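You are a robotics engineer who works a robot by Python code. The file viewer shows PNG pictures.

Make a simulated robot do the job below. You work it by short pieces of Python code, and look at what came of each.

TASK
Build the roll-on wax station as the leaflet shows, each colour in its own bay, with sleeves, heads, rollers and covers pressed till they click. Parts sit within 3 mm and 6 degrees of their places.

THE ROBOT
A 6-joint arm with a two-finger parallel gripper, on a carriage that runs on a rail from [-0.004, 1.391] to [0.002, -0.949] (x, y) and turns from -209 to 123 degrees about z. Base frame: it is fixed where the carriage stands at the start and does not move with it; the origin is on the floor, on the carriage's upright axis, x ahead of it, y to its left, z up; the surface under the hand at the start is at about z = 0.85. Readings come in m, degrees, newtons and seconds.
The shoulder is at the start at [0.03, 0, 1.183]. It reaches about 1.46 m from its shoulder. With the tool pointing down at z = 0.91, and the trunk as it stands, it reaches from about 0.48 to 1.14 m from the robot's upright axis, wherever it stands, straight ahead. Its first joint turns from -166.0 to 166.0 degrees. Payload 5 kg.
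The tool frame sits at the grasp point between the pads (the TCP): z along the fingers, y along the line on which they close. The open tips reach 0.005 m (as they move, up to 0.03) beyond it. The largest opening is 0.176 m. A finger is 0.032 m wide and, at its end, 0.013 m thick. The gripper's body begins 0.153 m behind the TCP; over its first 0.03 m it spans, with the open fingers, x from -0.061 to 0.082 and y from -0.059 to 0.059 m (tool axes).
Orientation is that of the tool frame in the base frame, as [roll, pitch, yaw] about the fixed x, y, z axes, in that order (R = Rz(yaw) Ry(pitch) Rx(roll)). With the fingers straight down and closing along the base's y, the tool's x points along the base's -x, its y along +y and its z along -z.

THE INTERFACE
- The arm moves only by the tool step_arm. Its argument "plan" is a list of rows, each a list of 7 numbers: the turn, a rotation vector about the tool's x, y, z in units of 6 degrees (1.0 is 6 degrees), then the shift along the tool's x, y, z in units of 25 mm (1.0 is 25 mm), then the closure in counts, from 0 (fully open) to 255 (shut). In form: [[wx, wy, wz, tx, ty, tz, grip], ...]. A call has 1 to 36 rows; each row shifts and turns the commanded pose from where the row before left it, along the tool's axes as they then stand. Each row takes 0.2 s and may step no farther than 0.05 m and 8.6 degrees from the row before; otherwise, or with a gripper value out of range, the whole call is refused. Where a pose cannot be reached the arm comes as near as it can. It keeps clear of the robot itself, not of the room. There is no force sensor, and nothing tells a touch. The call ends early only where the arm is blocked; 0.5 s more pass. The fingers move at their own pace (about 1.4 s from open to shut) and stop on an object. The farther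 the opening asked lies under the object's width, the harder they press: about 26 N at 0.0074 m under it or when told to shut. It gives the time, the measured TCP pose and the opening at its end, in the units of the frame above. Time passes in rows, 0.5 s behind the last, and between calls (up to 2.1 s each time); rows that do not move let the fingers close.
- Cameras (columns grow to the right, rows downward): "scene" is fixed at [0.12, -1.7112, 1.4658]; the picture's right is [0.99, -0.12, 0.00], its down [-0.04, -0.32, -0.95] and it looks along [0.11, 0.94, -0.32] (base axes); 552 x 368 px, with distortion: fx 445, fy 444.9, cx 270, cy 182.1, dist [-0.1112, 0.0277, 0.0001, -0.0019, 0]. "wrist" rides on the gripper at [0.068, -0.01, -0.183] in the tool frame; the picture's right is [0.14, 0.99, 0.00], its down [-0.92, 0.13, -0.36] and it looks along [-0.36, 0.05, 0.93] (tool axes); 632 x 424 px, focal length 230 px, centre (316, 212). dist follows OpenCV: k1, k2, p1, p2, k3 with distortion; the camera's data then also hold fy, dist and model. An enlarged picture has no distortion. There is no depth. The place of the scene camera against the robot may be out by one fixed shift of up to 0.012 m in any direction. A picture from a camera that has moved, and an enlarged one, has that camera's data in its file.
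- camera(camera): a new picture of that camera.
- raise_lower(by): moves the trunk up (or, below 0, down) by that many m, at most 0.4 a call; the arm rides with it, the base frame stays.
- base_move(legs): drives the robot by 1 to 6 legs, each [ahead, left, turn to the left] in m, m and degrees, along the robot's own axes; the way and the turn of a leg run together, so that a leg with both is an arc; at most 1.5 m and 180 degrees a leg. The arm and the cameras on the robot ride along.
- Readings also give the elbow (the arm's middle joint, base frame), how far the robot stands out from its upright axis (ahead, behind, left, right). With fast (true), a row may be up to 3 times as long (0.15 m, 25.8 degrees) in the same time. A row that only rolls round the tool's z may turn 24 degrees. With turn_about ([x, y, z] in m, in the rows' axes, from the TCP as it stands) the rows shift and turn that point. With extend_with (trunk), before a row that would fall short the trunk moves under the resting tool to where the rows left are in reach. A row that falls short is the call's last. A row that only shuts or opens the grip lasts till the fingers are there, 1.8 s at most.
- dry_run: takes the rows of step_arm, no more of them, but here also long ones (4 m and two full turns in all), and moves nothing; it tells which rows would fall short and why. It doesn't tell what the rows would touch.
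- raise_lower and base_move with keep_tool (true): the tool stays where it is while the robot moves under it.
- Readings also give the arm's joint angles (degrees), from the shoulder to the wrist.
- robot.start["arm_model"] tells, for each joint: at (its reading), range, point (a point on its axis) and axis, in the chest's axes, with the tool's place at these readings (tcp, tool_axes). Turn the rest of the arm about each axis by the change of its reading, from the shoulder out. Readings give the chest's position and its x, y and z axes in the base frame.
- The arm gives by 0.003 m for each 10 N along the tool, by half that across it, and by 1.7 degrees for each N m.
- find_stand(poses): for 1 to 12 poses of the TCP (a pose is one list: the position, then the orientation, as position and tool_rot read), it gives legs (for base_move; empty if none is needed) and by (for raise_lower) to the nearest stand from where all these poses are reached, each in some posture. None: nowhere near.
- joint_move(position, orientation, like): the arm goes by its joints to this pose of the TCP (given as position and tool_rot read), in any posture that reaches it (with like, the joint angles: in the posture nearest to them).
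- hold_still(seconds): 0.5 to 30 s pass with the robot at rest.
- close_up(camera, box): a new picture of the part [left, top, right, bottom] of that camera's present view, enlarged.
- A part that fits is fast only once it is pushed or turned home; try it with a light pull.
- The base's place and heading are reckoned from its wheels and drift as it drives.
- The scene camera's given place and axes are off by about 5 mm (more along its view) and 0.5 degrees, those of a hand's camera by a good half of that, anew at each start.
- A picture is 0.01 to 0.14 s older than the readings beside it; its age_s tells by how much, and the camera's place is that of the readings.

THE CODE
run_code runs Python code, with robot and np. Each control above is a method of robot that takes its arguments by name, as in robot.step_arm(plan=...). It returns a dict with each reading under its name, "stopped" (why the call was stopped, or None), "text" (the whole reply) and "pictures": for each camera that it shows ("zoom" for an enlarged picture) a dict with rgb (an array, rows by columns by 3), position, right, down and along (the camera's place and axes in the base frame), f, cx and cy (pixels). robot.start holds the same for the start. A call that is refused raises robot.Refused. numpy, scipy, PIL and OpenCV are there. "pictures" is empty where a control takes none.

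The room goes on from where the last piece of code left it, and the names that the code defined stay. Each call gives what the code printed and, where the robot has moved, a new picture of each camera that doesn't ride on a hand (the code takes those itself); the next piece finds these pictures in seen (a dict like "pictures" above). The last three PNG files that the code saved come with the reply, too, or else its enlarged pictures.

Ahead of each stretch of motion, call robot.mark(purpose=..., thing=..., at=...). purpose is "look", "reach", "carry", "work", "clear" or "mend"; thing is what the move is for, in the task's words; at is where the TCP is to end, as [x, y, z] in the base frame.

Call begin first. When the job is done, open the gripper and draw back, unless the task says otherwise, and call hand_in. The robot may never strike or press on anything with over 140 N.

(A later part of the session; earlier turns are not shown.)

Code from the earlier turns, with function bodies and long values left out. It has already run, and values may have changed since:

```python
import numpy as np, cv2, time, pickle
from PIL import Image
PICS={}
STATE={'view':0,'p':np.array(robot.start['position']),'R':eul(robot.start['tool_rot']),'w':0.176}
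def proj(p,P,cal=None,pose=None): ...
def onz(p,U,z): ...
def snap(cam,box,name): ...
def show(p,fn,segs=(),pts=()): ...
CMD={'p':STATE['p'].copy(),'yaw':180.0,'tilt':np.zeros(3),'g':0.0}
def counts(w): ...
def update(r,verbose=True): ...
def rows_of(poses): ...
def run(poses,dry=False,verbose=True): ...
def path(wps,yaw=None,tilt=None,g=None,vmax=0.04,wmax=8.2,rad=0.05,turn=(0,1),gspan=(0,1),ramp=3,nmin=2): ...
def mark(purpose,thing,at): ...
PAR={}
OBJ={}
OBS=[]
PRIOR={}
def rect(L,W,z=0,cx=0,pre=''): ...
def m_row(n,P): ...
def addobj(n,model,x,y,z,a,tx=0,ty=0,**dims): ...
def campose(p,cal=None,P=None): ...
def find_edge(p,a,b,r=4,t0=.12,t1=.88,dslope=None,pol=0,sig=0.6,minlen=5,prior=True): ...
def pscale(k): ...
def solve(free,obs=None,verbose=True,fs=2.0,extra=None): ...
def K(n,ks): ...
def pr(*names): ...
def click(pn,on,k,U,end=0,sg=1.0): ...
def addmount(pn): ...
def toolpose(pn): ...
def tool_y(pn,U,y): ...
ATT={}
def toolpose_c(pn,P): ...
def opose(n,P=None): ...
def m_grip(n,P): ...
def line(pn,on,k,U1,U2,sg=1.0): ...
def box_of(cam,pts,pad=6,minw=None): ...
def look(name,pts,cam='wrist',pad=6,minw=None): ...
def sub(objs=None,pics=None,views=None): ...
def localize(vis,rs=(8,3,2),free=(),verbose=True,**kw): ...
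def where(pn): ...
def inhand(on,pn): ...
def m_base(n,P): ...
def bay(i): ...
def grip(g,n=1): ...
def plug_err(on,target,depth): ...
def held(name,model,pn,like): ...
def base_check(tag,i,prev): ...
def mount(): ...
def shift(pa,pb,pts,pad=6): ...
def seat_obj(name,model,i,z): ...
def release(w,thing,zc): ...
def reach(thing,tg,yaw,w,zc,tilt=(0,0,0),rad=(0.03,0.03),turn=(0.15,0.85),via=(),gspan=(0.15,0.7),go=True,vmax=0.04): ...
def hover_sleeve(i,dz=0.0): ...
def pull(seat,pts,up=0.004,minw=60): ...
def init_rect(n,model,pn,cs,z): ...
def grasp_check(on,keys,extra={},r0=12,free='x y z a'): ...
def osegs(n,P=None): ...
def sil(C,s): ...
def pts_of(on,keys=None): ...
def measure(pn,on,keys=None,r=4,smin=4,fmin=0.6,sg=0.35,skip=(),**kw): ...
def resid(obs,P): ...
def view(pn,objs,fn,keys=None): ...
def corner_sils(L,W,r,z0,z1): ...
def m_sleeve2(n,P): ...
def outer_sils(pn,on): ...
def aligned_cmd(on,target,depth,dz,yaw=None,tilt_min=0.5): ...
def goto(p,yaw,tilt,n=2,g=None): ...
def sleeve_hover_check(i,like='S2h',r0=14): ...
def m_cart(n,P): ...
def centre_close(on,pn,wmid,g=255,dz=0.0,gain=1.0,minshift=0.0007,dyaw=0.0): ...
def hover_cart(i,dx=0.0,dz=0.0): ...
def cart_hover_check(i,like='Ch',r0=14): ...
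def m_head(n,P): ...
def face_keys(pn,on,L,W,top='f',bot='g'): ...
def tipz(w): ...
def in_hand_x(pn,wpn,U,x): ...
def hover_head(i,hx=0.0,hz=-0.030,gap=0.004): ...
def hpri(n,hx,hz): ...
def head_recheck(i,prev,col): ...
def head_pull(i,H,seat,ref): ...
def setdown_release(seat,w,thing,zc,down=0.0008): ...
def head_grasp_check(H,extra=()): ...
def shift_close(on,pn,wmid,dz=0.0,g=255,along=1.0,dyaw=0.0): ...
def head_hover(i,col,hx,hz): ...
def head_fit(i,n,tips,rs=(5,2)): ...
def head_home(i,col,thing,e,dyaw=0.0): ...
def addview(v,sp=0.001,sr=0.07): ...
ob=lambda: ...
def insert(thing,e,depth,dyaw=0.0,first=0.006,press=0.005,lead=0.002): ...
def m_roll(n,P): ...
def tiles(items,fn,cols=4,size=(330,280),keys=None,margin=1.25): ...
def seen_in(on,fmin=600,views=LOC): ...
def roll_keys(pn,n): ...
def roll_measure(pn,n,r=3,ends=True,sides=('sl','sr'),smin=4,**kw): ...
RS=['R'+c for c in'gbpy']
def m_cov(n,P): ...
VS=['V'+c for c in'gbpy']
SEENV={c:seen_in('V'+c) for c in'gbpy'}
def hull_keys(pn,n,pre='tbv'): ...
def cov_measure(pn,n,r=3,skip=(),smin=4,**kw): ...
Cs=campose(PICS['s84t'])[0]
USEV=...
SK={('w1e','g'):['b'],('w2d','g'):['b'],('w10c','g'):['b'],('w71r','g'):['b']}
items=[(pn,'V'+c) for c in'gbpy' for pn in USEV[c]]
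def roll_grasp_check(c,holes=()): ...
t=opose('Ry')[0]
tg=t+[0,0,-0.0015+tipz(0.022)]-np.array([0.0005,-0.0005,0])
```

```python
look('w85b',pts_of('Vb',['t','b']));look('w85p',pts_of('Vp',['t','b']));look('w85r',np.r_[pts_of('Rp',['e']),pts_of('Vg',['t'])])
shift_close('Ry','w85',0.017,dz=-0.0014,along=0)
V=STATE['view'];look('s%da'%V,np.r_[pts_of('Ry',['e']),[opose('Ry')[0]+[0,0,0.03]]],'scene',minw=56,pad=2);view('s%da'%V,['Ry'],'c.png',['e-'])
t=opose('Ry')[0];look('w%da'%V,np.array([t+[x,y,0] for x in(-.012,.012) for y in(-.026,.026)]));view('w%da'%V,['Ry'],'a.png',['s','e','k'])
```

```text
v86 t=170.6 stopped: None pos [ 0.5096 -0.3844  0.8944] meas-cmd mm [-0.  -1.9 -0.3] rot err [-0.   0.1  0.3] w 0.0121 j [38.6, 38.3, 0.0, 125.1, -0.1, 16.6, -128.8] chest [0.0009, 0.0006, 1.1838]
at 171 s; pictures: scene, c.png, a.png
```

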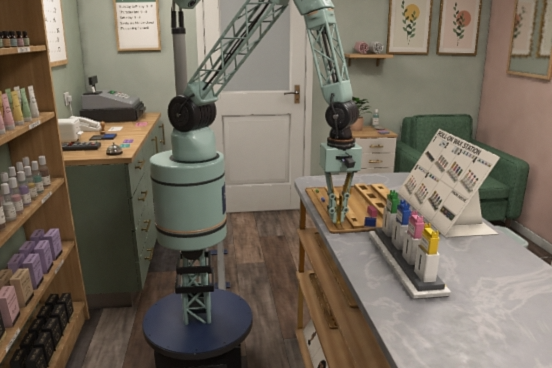

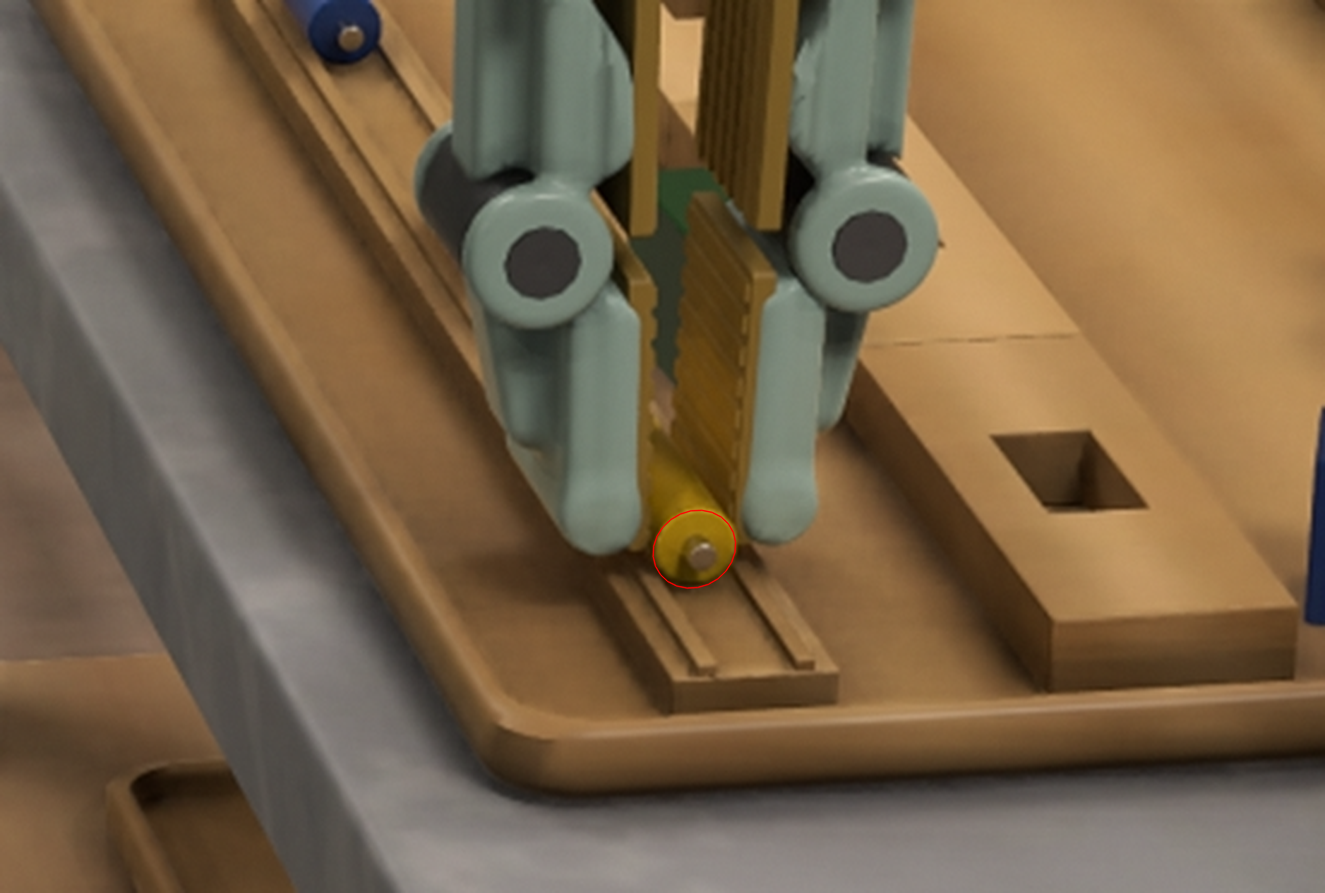

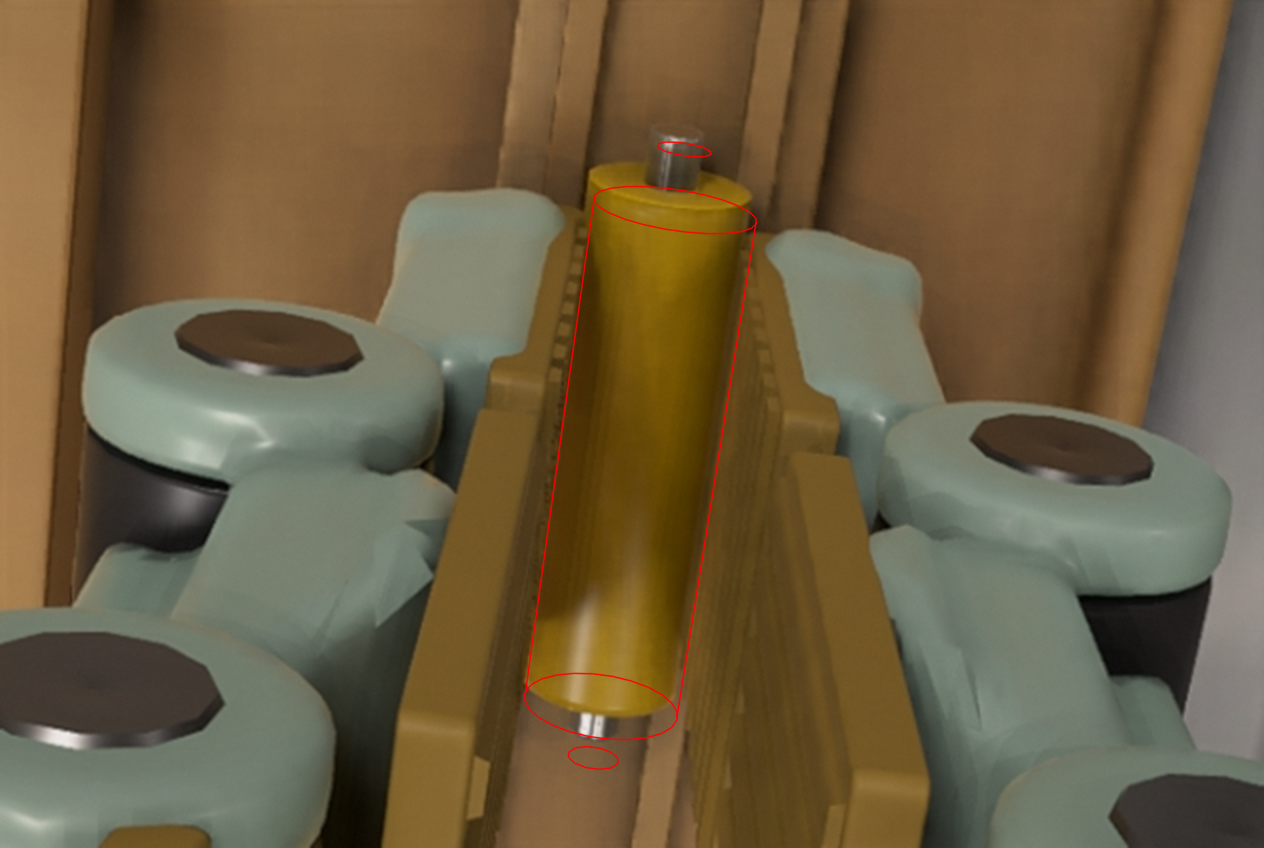

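```python
HB={0:'HyB',1:'HpB',2:'HbB',3:'HgB'};COL={0:'y',1:'p',2:'b',3:'g'}
def hover_roll(i,hx,hz,off,h=0.027):
    c=opose(HB[i])[0];return c+[0,hx,h-hz]-np.array(off)
def roll_hover(i,hx,hz):
    c=COL[i];H=HB[i];V=STATE['view'];w='w%d'%V;snap('wrist',None,w);n='R%s%d'%(c,V);addobj(n,m_roll,hx,0,hz,0);ATT[n]=w;hpri(n,hx,hz);PRIOR[n+'.ty']=(0,1.0);sn='s%da'%V;addview(V)
    t=opose(H)[0];look(w+'a',np.array([t+[x,y,z] for x in(-.012,.012) for y in(-.026,.026) for z in(0,0.028)]));look(sn,np.r_[pts_of('CB%d'%i,['o']),[opose('CB%d'%i)[0]+[0,0,0.04]]],'scene',minw=56,pad=2)
    look(w+'c',pts_of('SB%d'%i,['o-l']),minw=100)
    if i>0: look(w+'b',pts_of(HB[i-1],['f','t']))
    view(w+'a',[n,H],'a.png',['s','e','k','f','t']);view(sn,[n,H],'c.png',['e+','k+','f','t']);return n
hx,hz=-0.0012,-0.0252
reach('yellow roller',hover_roll(0,hx,hz,[0.0022,-0.0012,-0.0012]),268,None,1.075,rad=(0.08,0.02))
n=roll_hover(0,hx,hz)
```

```text
v87 t=174.5 stopped: None pos [ 0.6301 -0.7981  1.0556] meas-cmd mm [ 2.  -1.5 -0.2] rot err [-0.2   0.01  0.4 ] w 0.0121 j [53.0, 53.5, 0.0, 60.0, -0.2, 66.4, -141.3] chest [0.0008, 0.0007, 1.1838]
at 174 s; pictures: scene, a.png, c.png
```

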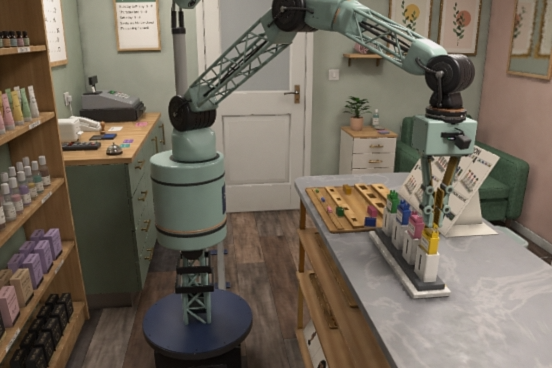

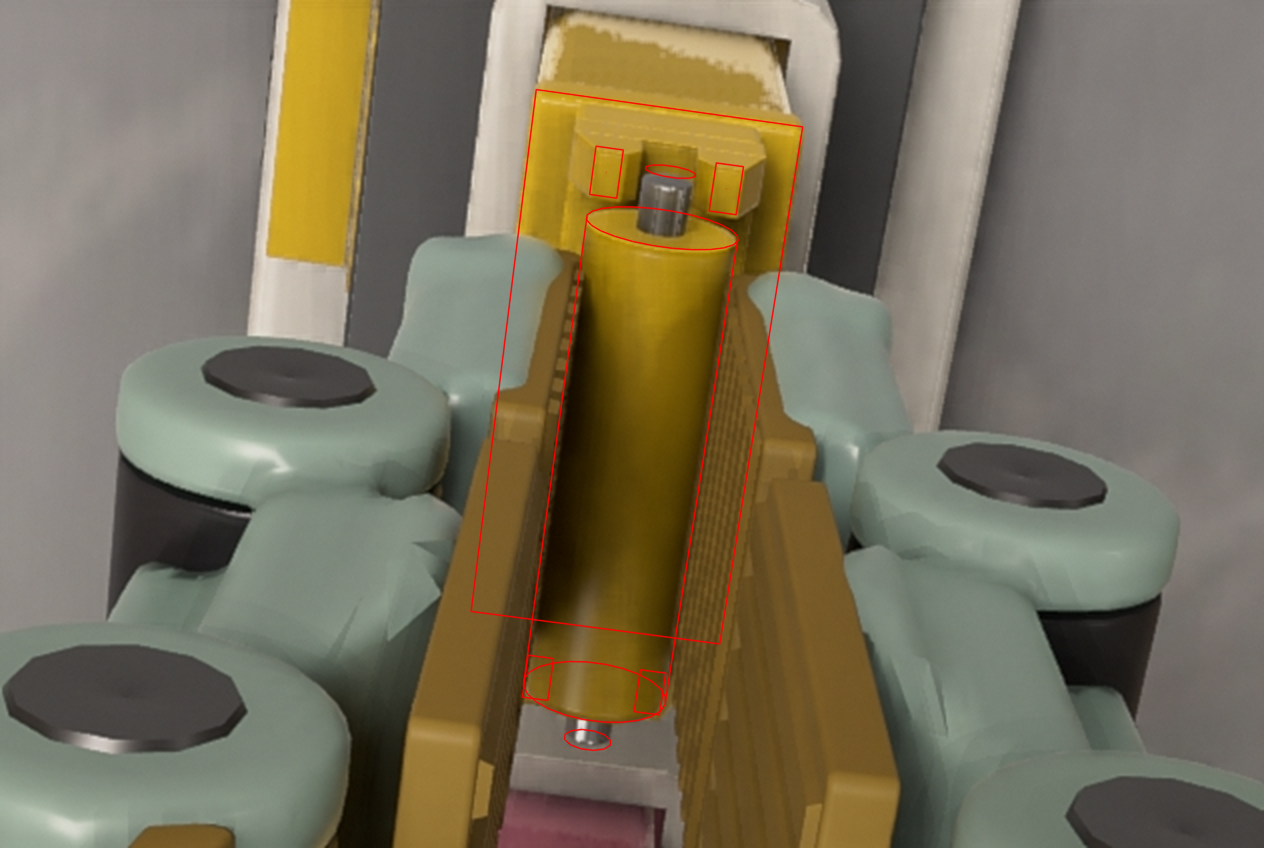

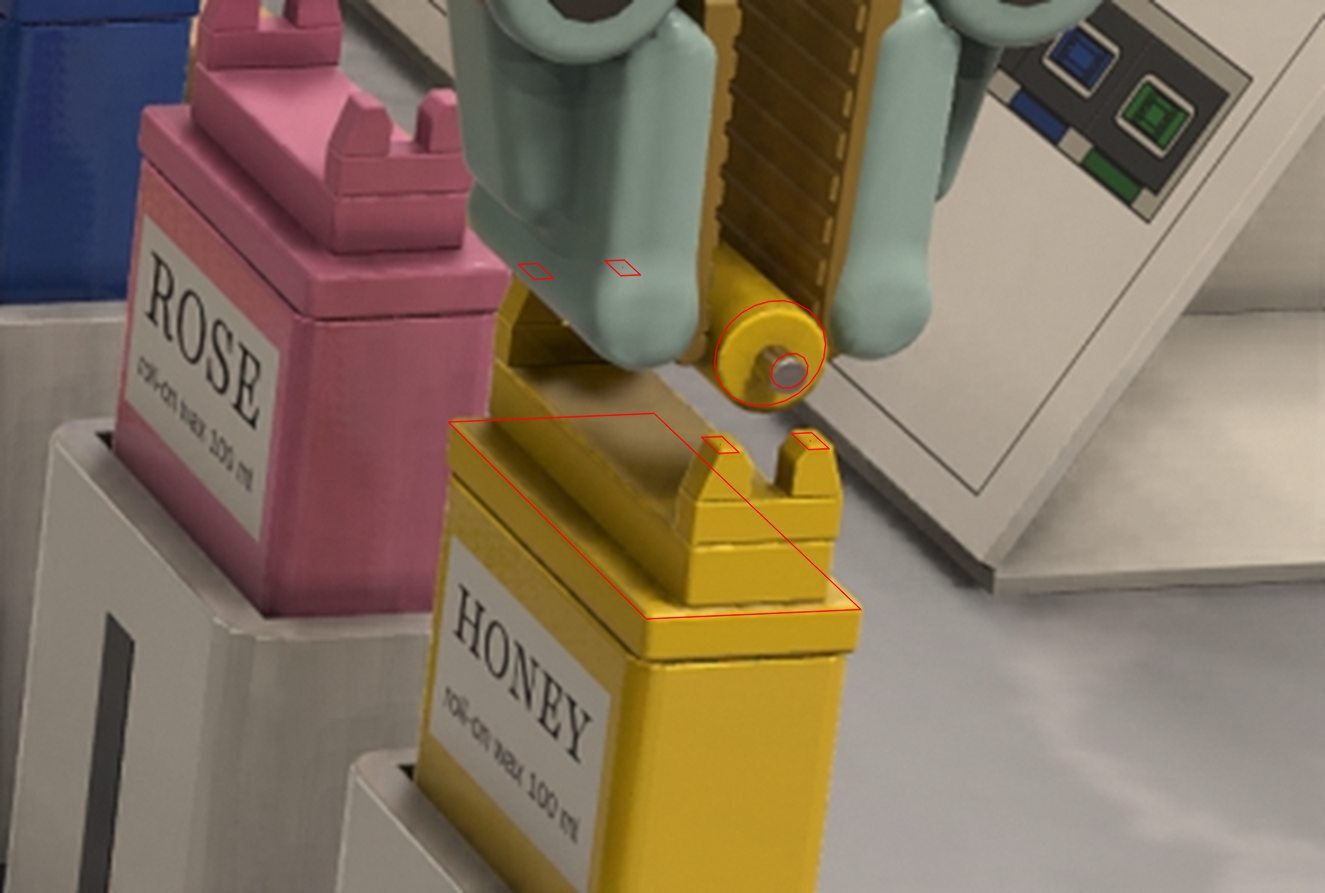

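```python
H='HyB';addview(84)
def crops(items,fn,cols=2,size=(660,440),keys=None):
    out=[]
    for pn,objs,c3,mm,ks in items:
        p=PICS[pn];C,R=campose(p);c=proj(p,np.array(c3)[None])[0];z=size[0]/(mm*1e-3*p.f/((np.array(c3)-C)@R[:,2]))
        segs=[sil(C,s) for o in objs for k,s in osegs(o).items() if ks is None or any(k.startswith(q) for q in ks)]
        M=np.array([[z,0,size[0]/2-z*c[0]+0.5*z-0.5],[0,z,size[1]/2-z*c[1]+0.5*z-0.5]])
        im=cv2.warpAffine(p.rgb,M,size,flags=cv2.INTER_CUBIC);T=lambda u:tuple(int(x) for x in np.round((z*(np.array(u)-c)+np.array(size)/2-0.5)*16))
        for s in segs:
            u=proj(p,np.array(s));cv2.line(im,T(u[0]),T(u[1]),(255,0,0),1,cv2.LINE_AA,4)
        for o in OBS:
            if o['p']==pn and o['o'] in objs:
                for u in np.atleast_2d(o['uv']): cv2.circle(im,T(u),24,(0,255,255),-1,cv2.LINE_AA,4)
        cv2.putText(im,'%s z%.2f'%(pn,z),(3,14),0,0.45,(255,255,255),1,cv2.LINE_AA);CR[len(out)]=(pn,c,z,size,cols);out.append(im)
    while len(out)%cols: out.append(np.zeros_like(out[0]))
    Image.fromarray(np.vstack([np.hstack(out[i:i+cols]) for i in range(0,len(out),cols)])).save(fn)
CR={}
def cxy(U):
    size,cols=CR[0][3:];j=int(U[1]//size[1])*cols+int(U[0]//size[0]);pn,c,z,_,_=CR[j]
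    return pn,(c+(np.array([U[0]%size[0],U[1]%size[1]])-np.array(size)/2)/z)*PICS[pn].sc
TIPK=lambda s:['t%s%s%s'%(s,y,k) for y in'+-' for k in'oien']
for k,U in zip(['t--c','t-+c','t+-c','t++c'],[(596,202),(725,219),(519,755),(643,771)]): click('w84a',H,k,U,sg=1.5)
solve(addview(84),sub(views=[84]))
for rr in(2.5,1.5):
    m=measure('w84a',H,TIPK('-')+TIPK('+'),r=rr,smin=2,t0=.15,t1=.85,dslope=0.6)+measure('w84a',H,['f+w','f-w','f+l','g-l'],r=rr,smin=2)
    m2=measure('s84a',H,['f+w','f-l','g-l','g+w','v-w','v-l'],r=rr,smin=2,minlen=4)
    m3=measure('s87a',H,['f+w','f-l','g-l','g+w','v-w','v-l'],r=rr,smin=2,minlen=4)
    solve(addview(84)+K(H,'x y z a tx ty'),sub([H]))
print(m,m2,m3);pr(H)
t,R=opose(H)
crops([('w84a',[H],t+R@[-0.022,0,0.015],30,['t','f','g-l']),('w84a',[H],t+R@[0.022,0,0.015],30,['t','f']),('s87a',[H],t+R@[-0.024,0,0.008],45,['t','f','g','v','u','b-l']),('w87a',[H,n],t+R@[-0.022,0,0.015],30,['t','f','g-l','e+','k+'])],'a.png')
```

```text
n 4 median px 0.37 rms 0.61 bad []
n 33 median px 0.31 rms 0.79 bad [('w84a', 'HyB', 't+-i', [2.2, 2.2]), ('w84a', 'HyB', 't-+i', [2.2, 1.9]), ('s87a', 'HyB', 'f+w', [-0.7, -1.7])]
n 31 median px 0.27 rms 0.62 bad [('s87a', 'HyB', 'f+w', [-0.6, -1.7])]
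['t++o', 't++i', 't++e', 't++n', 't+-o', 't+-e', 't+-n', 't-+o', 't-+e', 't-+n', 't--o', 't--e', 't--n', 'f+w', 'f-w', 'f+l', 'g-l'] ['f-l', 'g-l', 'v-l', 'v-w'] ['f+w', 'f-l', 'g+w', 'g-l', 'v-l', 'v-w']
HyB x=630.48(0.45) y=-796.81(0.80) z=1002.31(0.41) a=88.35(0.08) tx=-0.09(0.10) ty=0.02(0.13)
at 174 s; pictures: a.png
```

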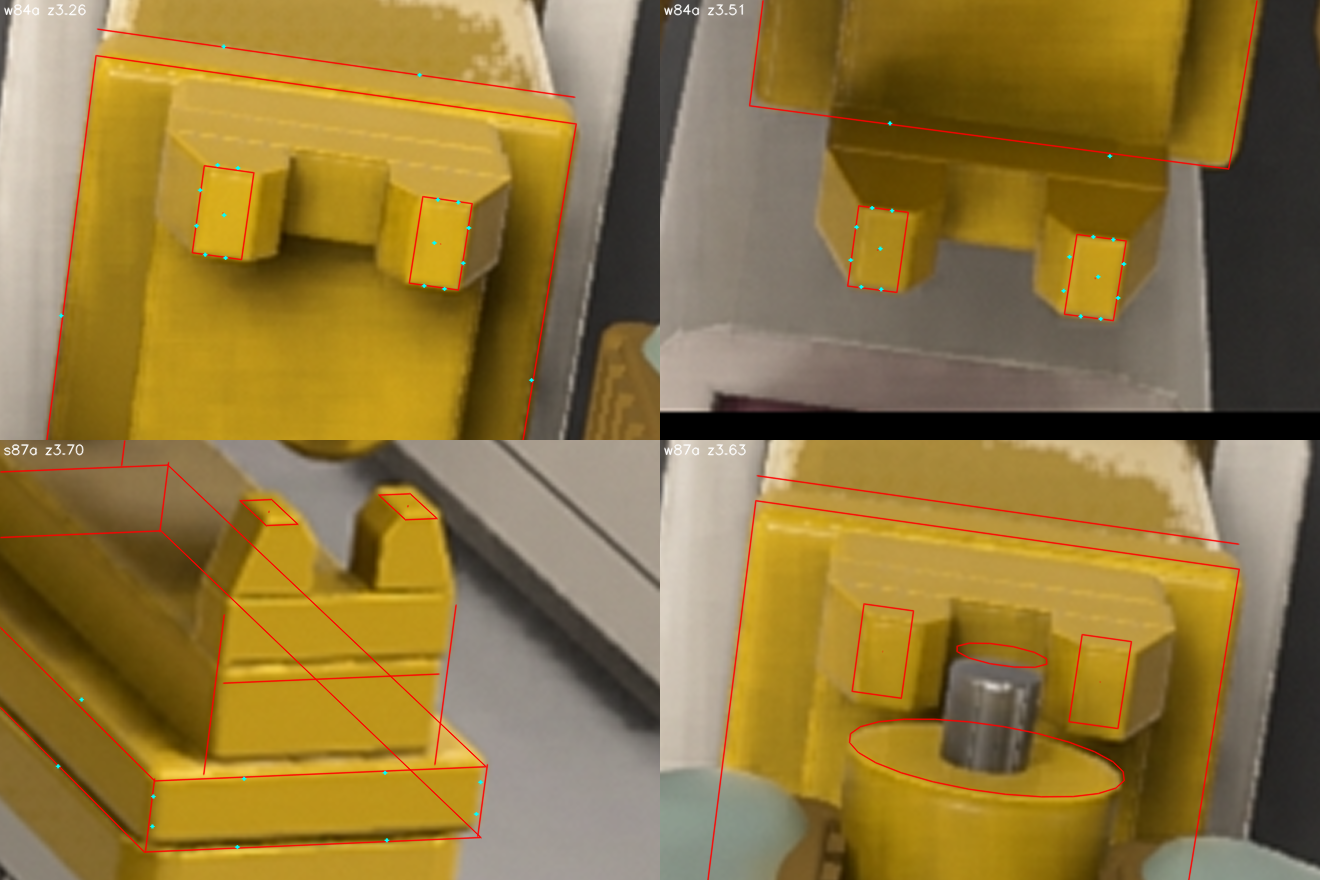

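```python
PAR['H.Ht']=0.0191
def arcs(pn,n,s,js,r,smin=2.5,pre='e'): return measure(pn,n,['%s%s%02d'%(pre,s,j%24) for j in js],r=r,smin=smin,t0=0,t1=1,minlen=3,sg=0.9,dslope=0.5)
def roll_fit(i,n,tips,pin=None,rs=(4,2,1.5),first=True,sarcs=(20,21,22,23,0,1,2,3,4,8,9,10,11,12,13,14,15),extra_obs=(),extra_free=()):
    H=HB[i];w=ATT[n];V=PICS[w].view;sn='s%da'%V;wa=w+'a'
    if first:
        OBS[:]=[o for o in OBS if not(o['o']==n or (o['p']==wa and o['o']==H))]
        for k,U in zip(['t--c','t-+c'],tips):
            if U: click(wa,H,k,U,sg=1.5)
        if pin: click(sn,n,'c+',pin,sg=1.0)
    PRIOR[H+'.tx']=(0,0.4);PRIOR[H+'.ty']=(0,0.3);PRIOR[H+'.z']=(1.0024,0.0002)
    fr=addview(V)+K(n,'x y z a ty')+K(H,'x y z a tx ty')+list(extra_free)
    ob=lambda:sub(views=[V])+sub(pics=[sn])+[o for o in sub([H]) if PICS[o['p']].view!=V and o['p']!=sn]+list(extra_obs)
    measure(w+'c','SB%d'%i,['i-l','b-l'],r=4,smin=2.5);solve(fr,ob(),verbose=False)
    for rr in rs:
        m=measure(wa,H,[k for k in TIPK('-') if k[-1]!='i'],r=min(rr,2.5),smin=2,t0=.15,t1=.85,dslope=0.6)+measure(wa,H,['g-l'],r=min(rr,2.5),smin=2)
        m+=measure(sn,H,['f-l','g-l','v-w','v-l'],r=min(rr,2.5),smin=2,minlen=4)
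        OBS[:]=[o for o in OBS if not(o['o']==n and not o.get('pt'))]
        a=arcs(wa,n,'+',[3,4,5,7,8,9,15,16,17,19,20,21,22,2,23,1,0],rr)+arcs(wa,n,'-',[2,3,4,5,19,20,21,22],rr)
        b=arcs(sn,n,'+',sarcs,rr*0.8)
        o_=ob();res=solve(fr,o_,verbose=rr==rs[-1],fs=max(2,rr*0.7))
    print(m,len(a),len(b));pr(n,H);where(w);return roll_err(i,n)
def roll_err(i,n,show_=True):
    H=HB[i];w=ATT[n];V=PICS[w].view;sn='s%da'%V;wa=w+'a';t,R=opose(H);q,Q=opose(n);d=R.T@(q-t);ax=R.T@Q[:,0];ax*=np.sign(ax[0]);L=PAR['Lb.'+COL[i]]/2
    print('roller in head frame mm (along, across, up)',(d*1000).round(2),'yaw',np.degrees(ax[1]).round(2),'pitch',np.degrees(ax[2]).round(2))
    if show_: crops([(wa,[H,n],t+R@[-L+0.003,0,0.02],28,['t-','f-l','g-l','e+','k+']),(wa,[H,n],q+R@[L-0.004,0,0],28,['e-','k-','s']),(sn,[H,n],t+R@[-L,0,0.021],42,['t-','e+','k+']),(sn,[H,n],t+R@[-L,0,0.004],52,['t-','f','g','v'])],'a.png')
    return d
d=roll_fit(0,n,[(603,177),(724,194)],pin=(789,375))
```

```text
n 82 median px 0.21 rms 0.62 bad [('s87a', 'HyB', 'f+w', [-0.6, -1.7]), ('s87a', 'HyB', 'v-w', [1.4, 1.4]), ('s84a', 'HyB', 'v-w', [1.4, 1.4])]
['t-+o', 't-+e', 't-+n', 't--o', 't--e', 't--n', 'g-l', 'f-l', 'g-l', 'v-l', 'v-w'] 25 14
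Ry87 x=-1.37(0.11) y=0.14(0.05) z=-25.31(0.30) a=-0.15(0.13) tx=0.00 ty=-0.77(0.26)
HyB x=630.48(0.03) y=-796.92(0.03) z=1002.30(0.04) a=88.34(0.04) tx=-0.04(0.07) ty=0.05(0.09)
w87 tool [ 630.5 -799.  1054.7] minus cmd [ 2.4 -2.4 -1.1] rot [-0.01 -0.22  0.34]
roller in head frame mm (along, across, up) [-0.75 -0.29 27.09] yaw -0.16 pitch -0.73
at 174 s; pictures: a.png
```

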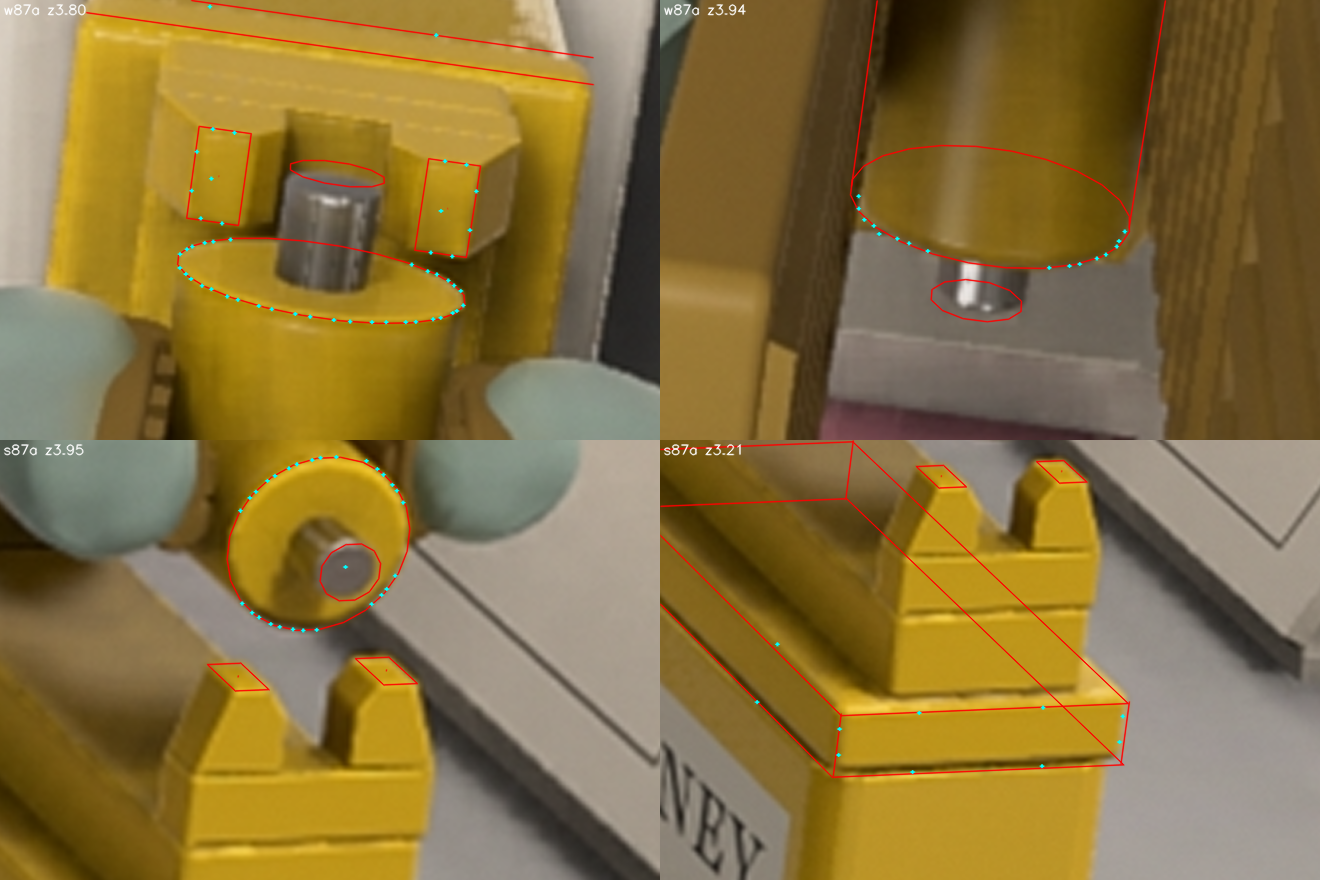

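```python
PAR['R.lp']=0.004
d=roll_fit(0,n,None,first=False,rs=(1.5,))
def roll_step(i,d,h,thing):
    t,R=opose(HB[i]);tg=CMD['p']+R@(np.array([0,0,h])-d);mark('carry',thing,tg);return run(goto(tg,CMD['yaw'],CMD['tilt'],n=2))
def roll_again(i,n0,rs=(5,2,1.5),pin=None):
    """same grip, new view"""
    c=COL[i];H=HB[i];w0=ATT[n0];V0=PICS[w0].view;V=STATE['view'];w='w%d'%V;snap('wrist',None,w);n='R%s%d'%(c,V);OBJ[n]=m_roll;ATT[n]=w;sn='s%da'%V;addview(V)
    for k in'x y z a tx ty'.split(): PAR[n+'.'+k]=PAR[n0+'.'+k];PRIOR[n+'.'+k]=(PAR[n0+'.'+k],0.0002 if k in'xyz' else 0.3)
    t=opose(H)[0];look(w+'a',np.array([t+[x,y,z] for x in(-.012,.012) for y in(-.026,.026) for z in(0,0.028)]));look(sn,np.r_[pts_of('CB%d'%i,['o']),[opose('CB%d'%i)[0]+[0,0,0.04]]],'scene',minw=56,pad=2)
    look(w+'c',pts_of('SB%d'%i,['o-l']),minw=100)
    # start from the expected place
    tt,Rt=toolpose_c(w0,PAR);exp=tt+CMD['p']-CMDV[V0];m0=toolpose_c(w,PAR)[0]
    solve(addview(V),[],verbose=False,extra=lambda P:np.r_[(toolpose_c(w,P)[0]-exp)*1e4,(toolpose_c(w,P)[1]-Rt).ravel()*3e3]) if False else None
    for rr in(9,4):
        measure(w+'c','SB%d'%i,['i-l','b-l'],r=rr,smin=2.5);measure(w+'a',H,['g-l'],r=rr,smin=2.5);measure(w+'a',H,['f+w','f-w'],r=rr,t0=.75 if False else .02,t1=.98,smin=99)
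        solve(addview(V),sub(views=[V]),verbose=False,fs=rr)
    CMDV[V]=CMD['p'].copy();view(w+'a',[n,H],'b.png',['s','e','k','f','t']);view(sn,[n,H],'c.png',['e+','k+','f','t']);return n
CMDV={87:CMD['p'].copy()}
roll_step(0,d,0.0250,'yellow roller');n0=n;n=roll_again(0,n0)
```

```text
n 82 median px 0.22 rms 0.61 bad [('w87c', 'SB0', 'i-l', [1.4, 1.4]), ('s87a', 'HyB', 'f+w', [-0.6, -1.7]), ('s87a', 'HyB', 'v-w', [1.4, 1.4])]
['t-+o', 't-+e', 't-+n', 't--o', 't--e', 't--n', 'g-l', 'f-l', 'g-l', 'v-l', 'v-w'] 25 14
Ry87 x=-1.38(0.11) y=0.14(0.05) z=-25.33(0.30) a=-0.14(0.13) tx=0.00 ty=-0.75(0.26)
HyB x=630.48(0.03) y=-796.92(0.03) z=1002.31(0.04) a=88.34(0.04) tx=-0.02(0.07) ty=0.06(0.09)
w87 tool [ 630.5 -799.  1054.7] minus cmd [ 2.4 -2.4 -1.1] rot [-0.01 -0.22  0.34]
roller in head frame mm (along, across, up) [-0.75 -0.29 27.08] yaw -0.15 pitch -0.73
v88 t=175.1 stopped: None pos [ 0.631  -0.7962  1.0527] meas-cmd mm [ 3.2 -0.4 -1. ] rot err [-0.2   0.11  0.4 ] w 0.0121 j [52.9, 53.4, 0.0, 60.4, -0.2, 66.1, -141.2] chest [0.001, 0.0005, 1.1838]
at 175 s; pictures: scene, a.png, b.png, c.png
```

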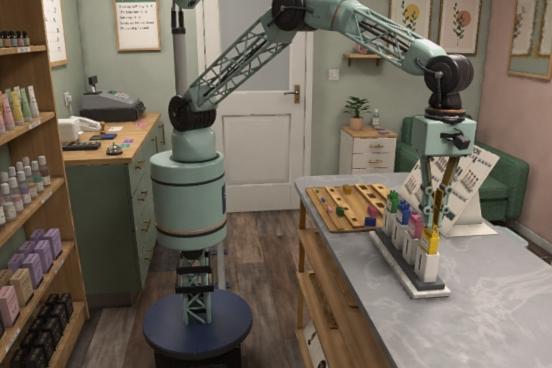

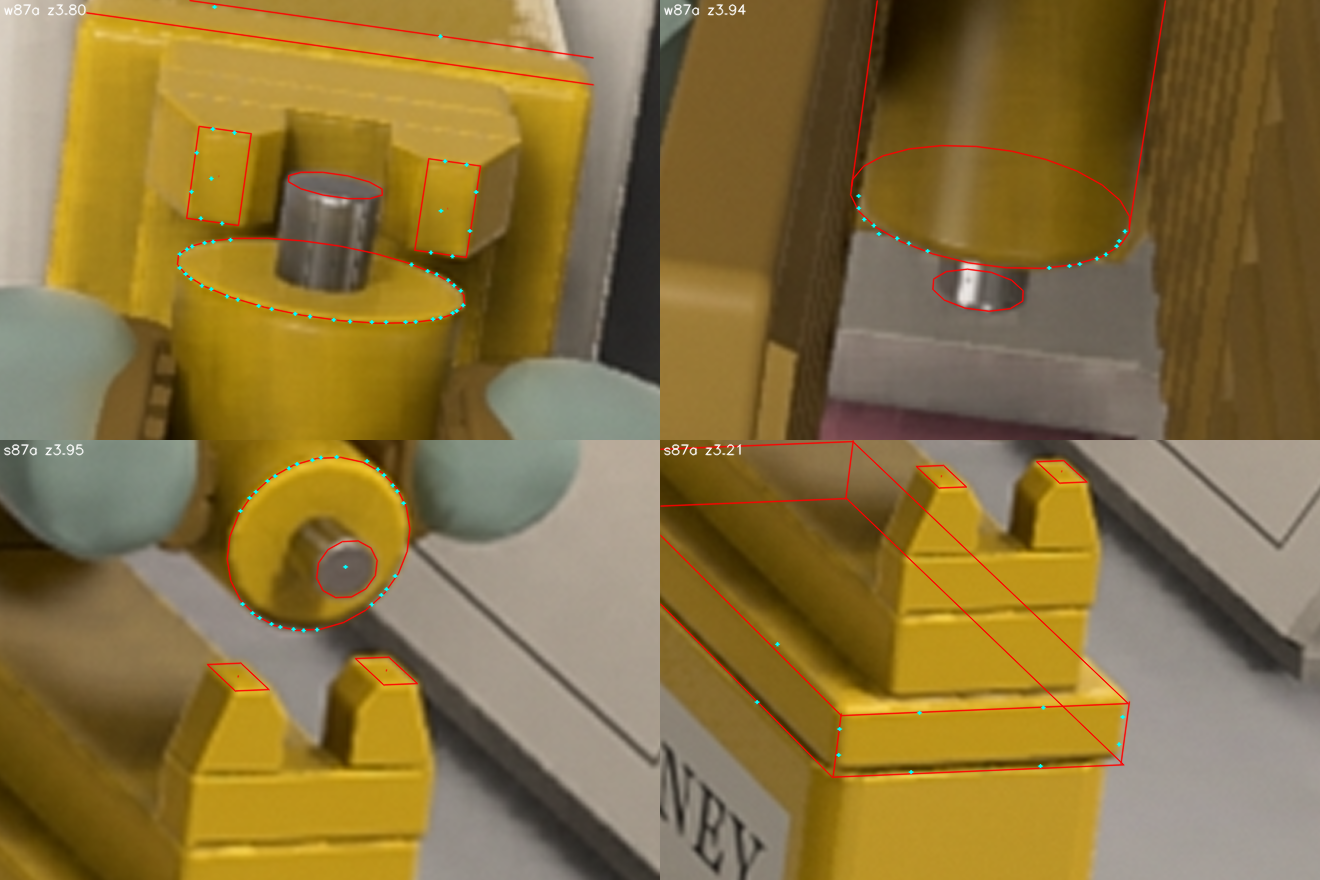

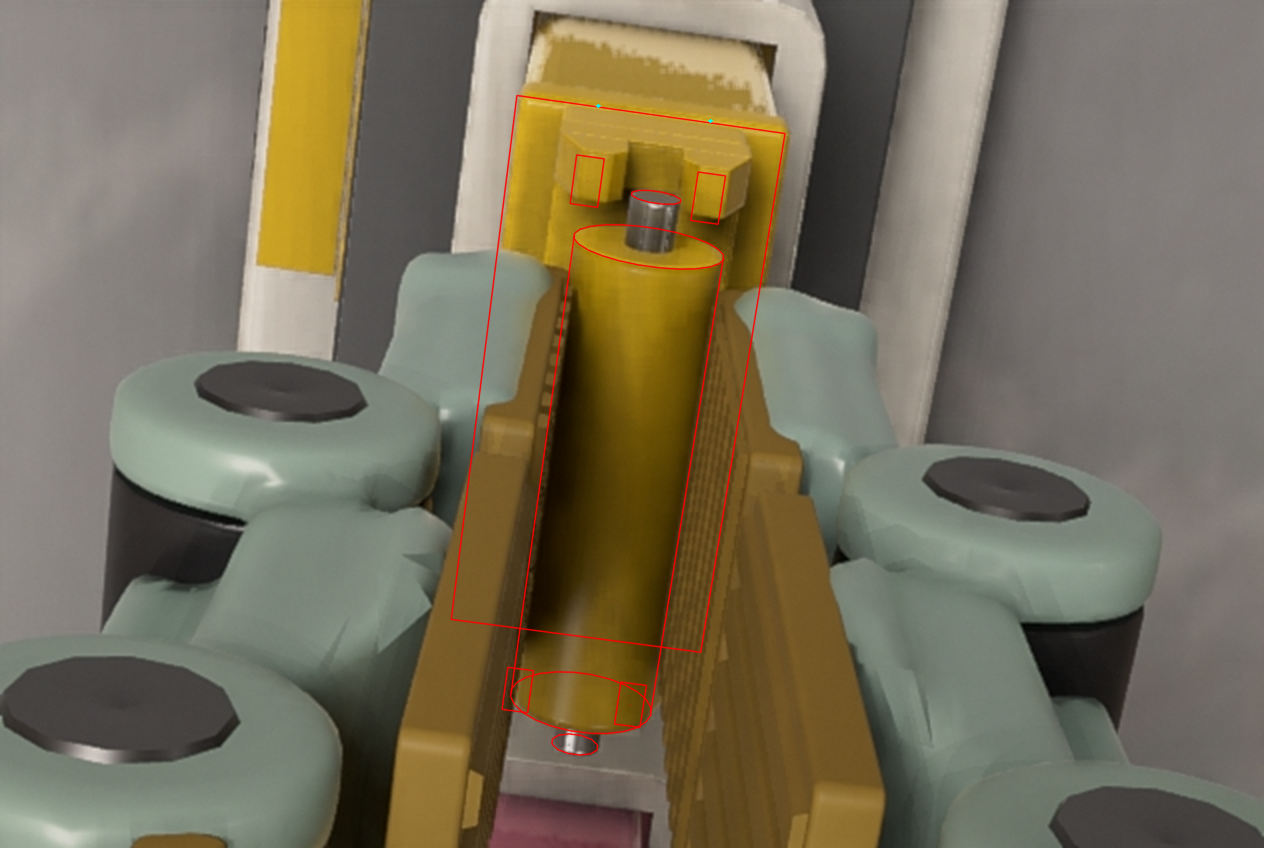

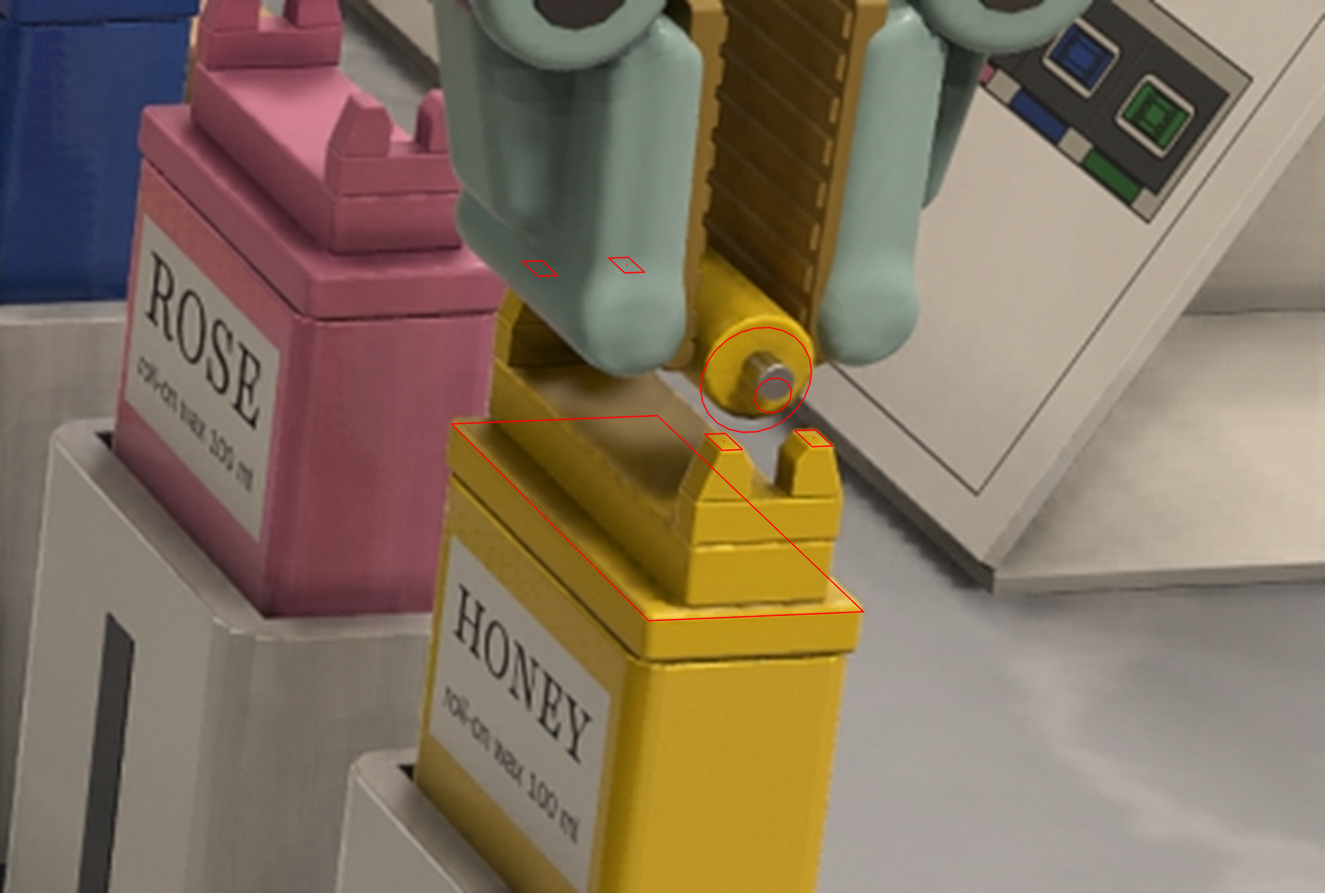

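```python
OBS[:]=[o for o in OBS if PICS[o['p']].view!=88]
d=roll_fit(0,n,[(589,176),(711,192)],pin=(775,384))
```

```text
n 94 median px 0.2 rms 0.6 bad [('w84a', 'HyB', 't+-e', [-1.4, -1.4]), ('s87a', 'HyB', 'f+w', [-0.5, -1.7])]
['t-+o', 't-+e', 't-+n', 't--o', 't--e', 't--n', 'g-l', 'f-l', 'g-l', 'v-l', 'v-w'] 24 14
Ry88 x=-1.39(0.06) y=0.11(0.05) z=-25.40(0.16) a=-0.07(0.13) tx=0.00 ty=-0.86(0.18)
HyB x=630.47(0.03) y=-796.89(0.02) z=1002.34(0.04) a=88.34(0.04) tx=0.07(0.06) ty=0.08(0.08)
w88 tool [ 630.2 -797.4 1053.3] minus cmd [ 2.3 -1.5 -0.4] rot [-0.06 -0.02  0.37]
roller in head frame mm (along, across, up) [ 0.91  0.22 25.56] yaw -0.04 pitch -0.99
at 175 s; pictures: a.png
```

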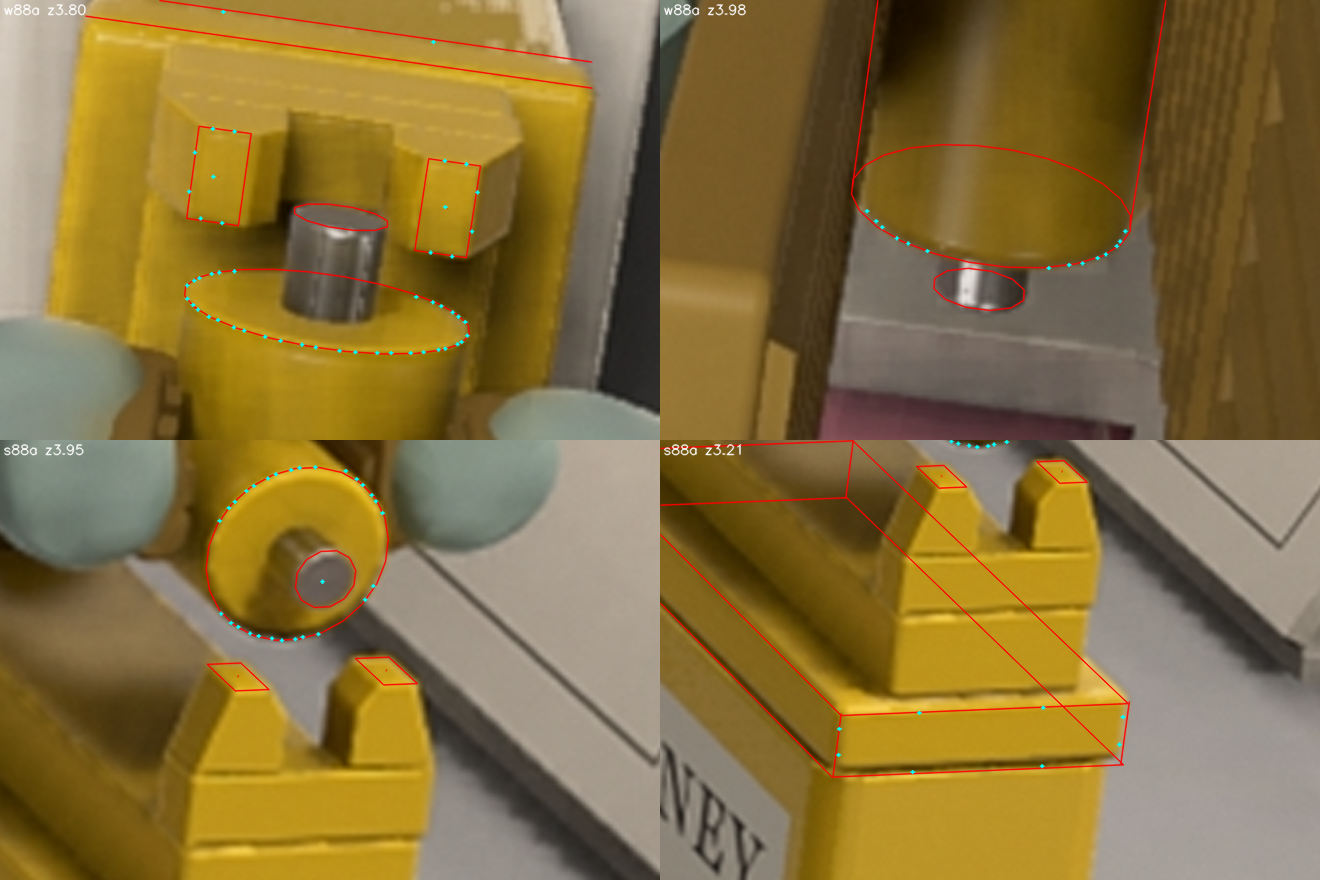

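```python
def roll_enter(i,d,corr,h,thing):
    t,R=opose(HB[i]);a=CMD['p']+R@np.array([corr[0],corr[1],min(0,0.0248-d[2])]);b=np.r_[a[:2],CMD['p'][2]+h-d[2]];mark('work',thing,b)
    k=max(2,int(np.ceil((a[2]-b[2])/0.0016)))
    return run([(q,CMD['yaw'],CMD['tilt'].copy(),CMD['g']) for q in [a]+[a+(b-a)*x for x in np.linspace(0,1,k+1)[1:]]])
roll_enter(0,d,(-0.00055,-0.0001),0.0222,'yellow roller');n0=n;n=roll_again(0,n0)
```

```text
v89 t=175.8 stopped: None pos [ 0.6309 -0.7955  1.0521] meas-cmd mm [3.  0.9 1.7] rot err [-0.1  0.1  0.4] w 0.0121 j [53.0, 53.6, 0.0, 60.3, -0.1, 66.2, -141.3] chest [0.0008, 0.0008, 1.1839]
at 176 s; pictures: scene, b.png, c.png
```

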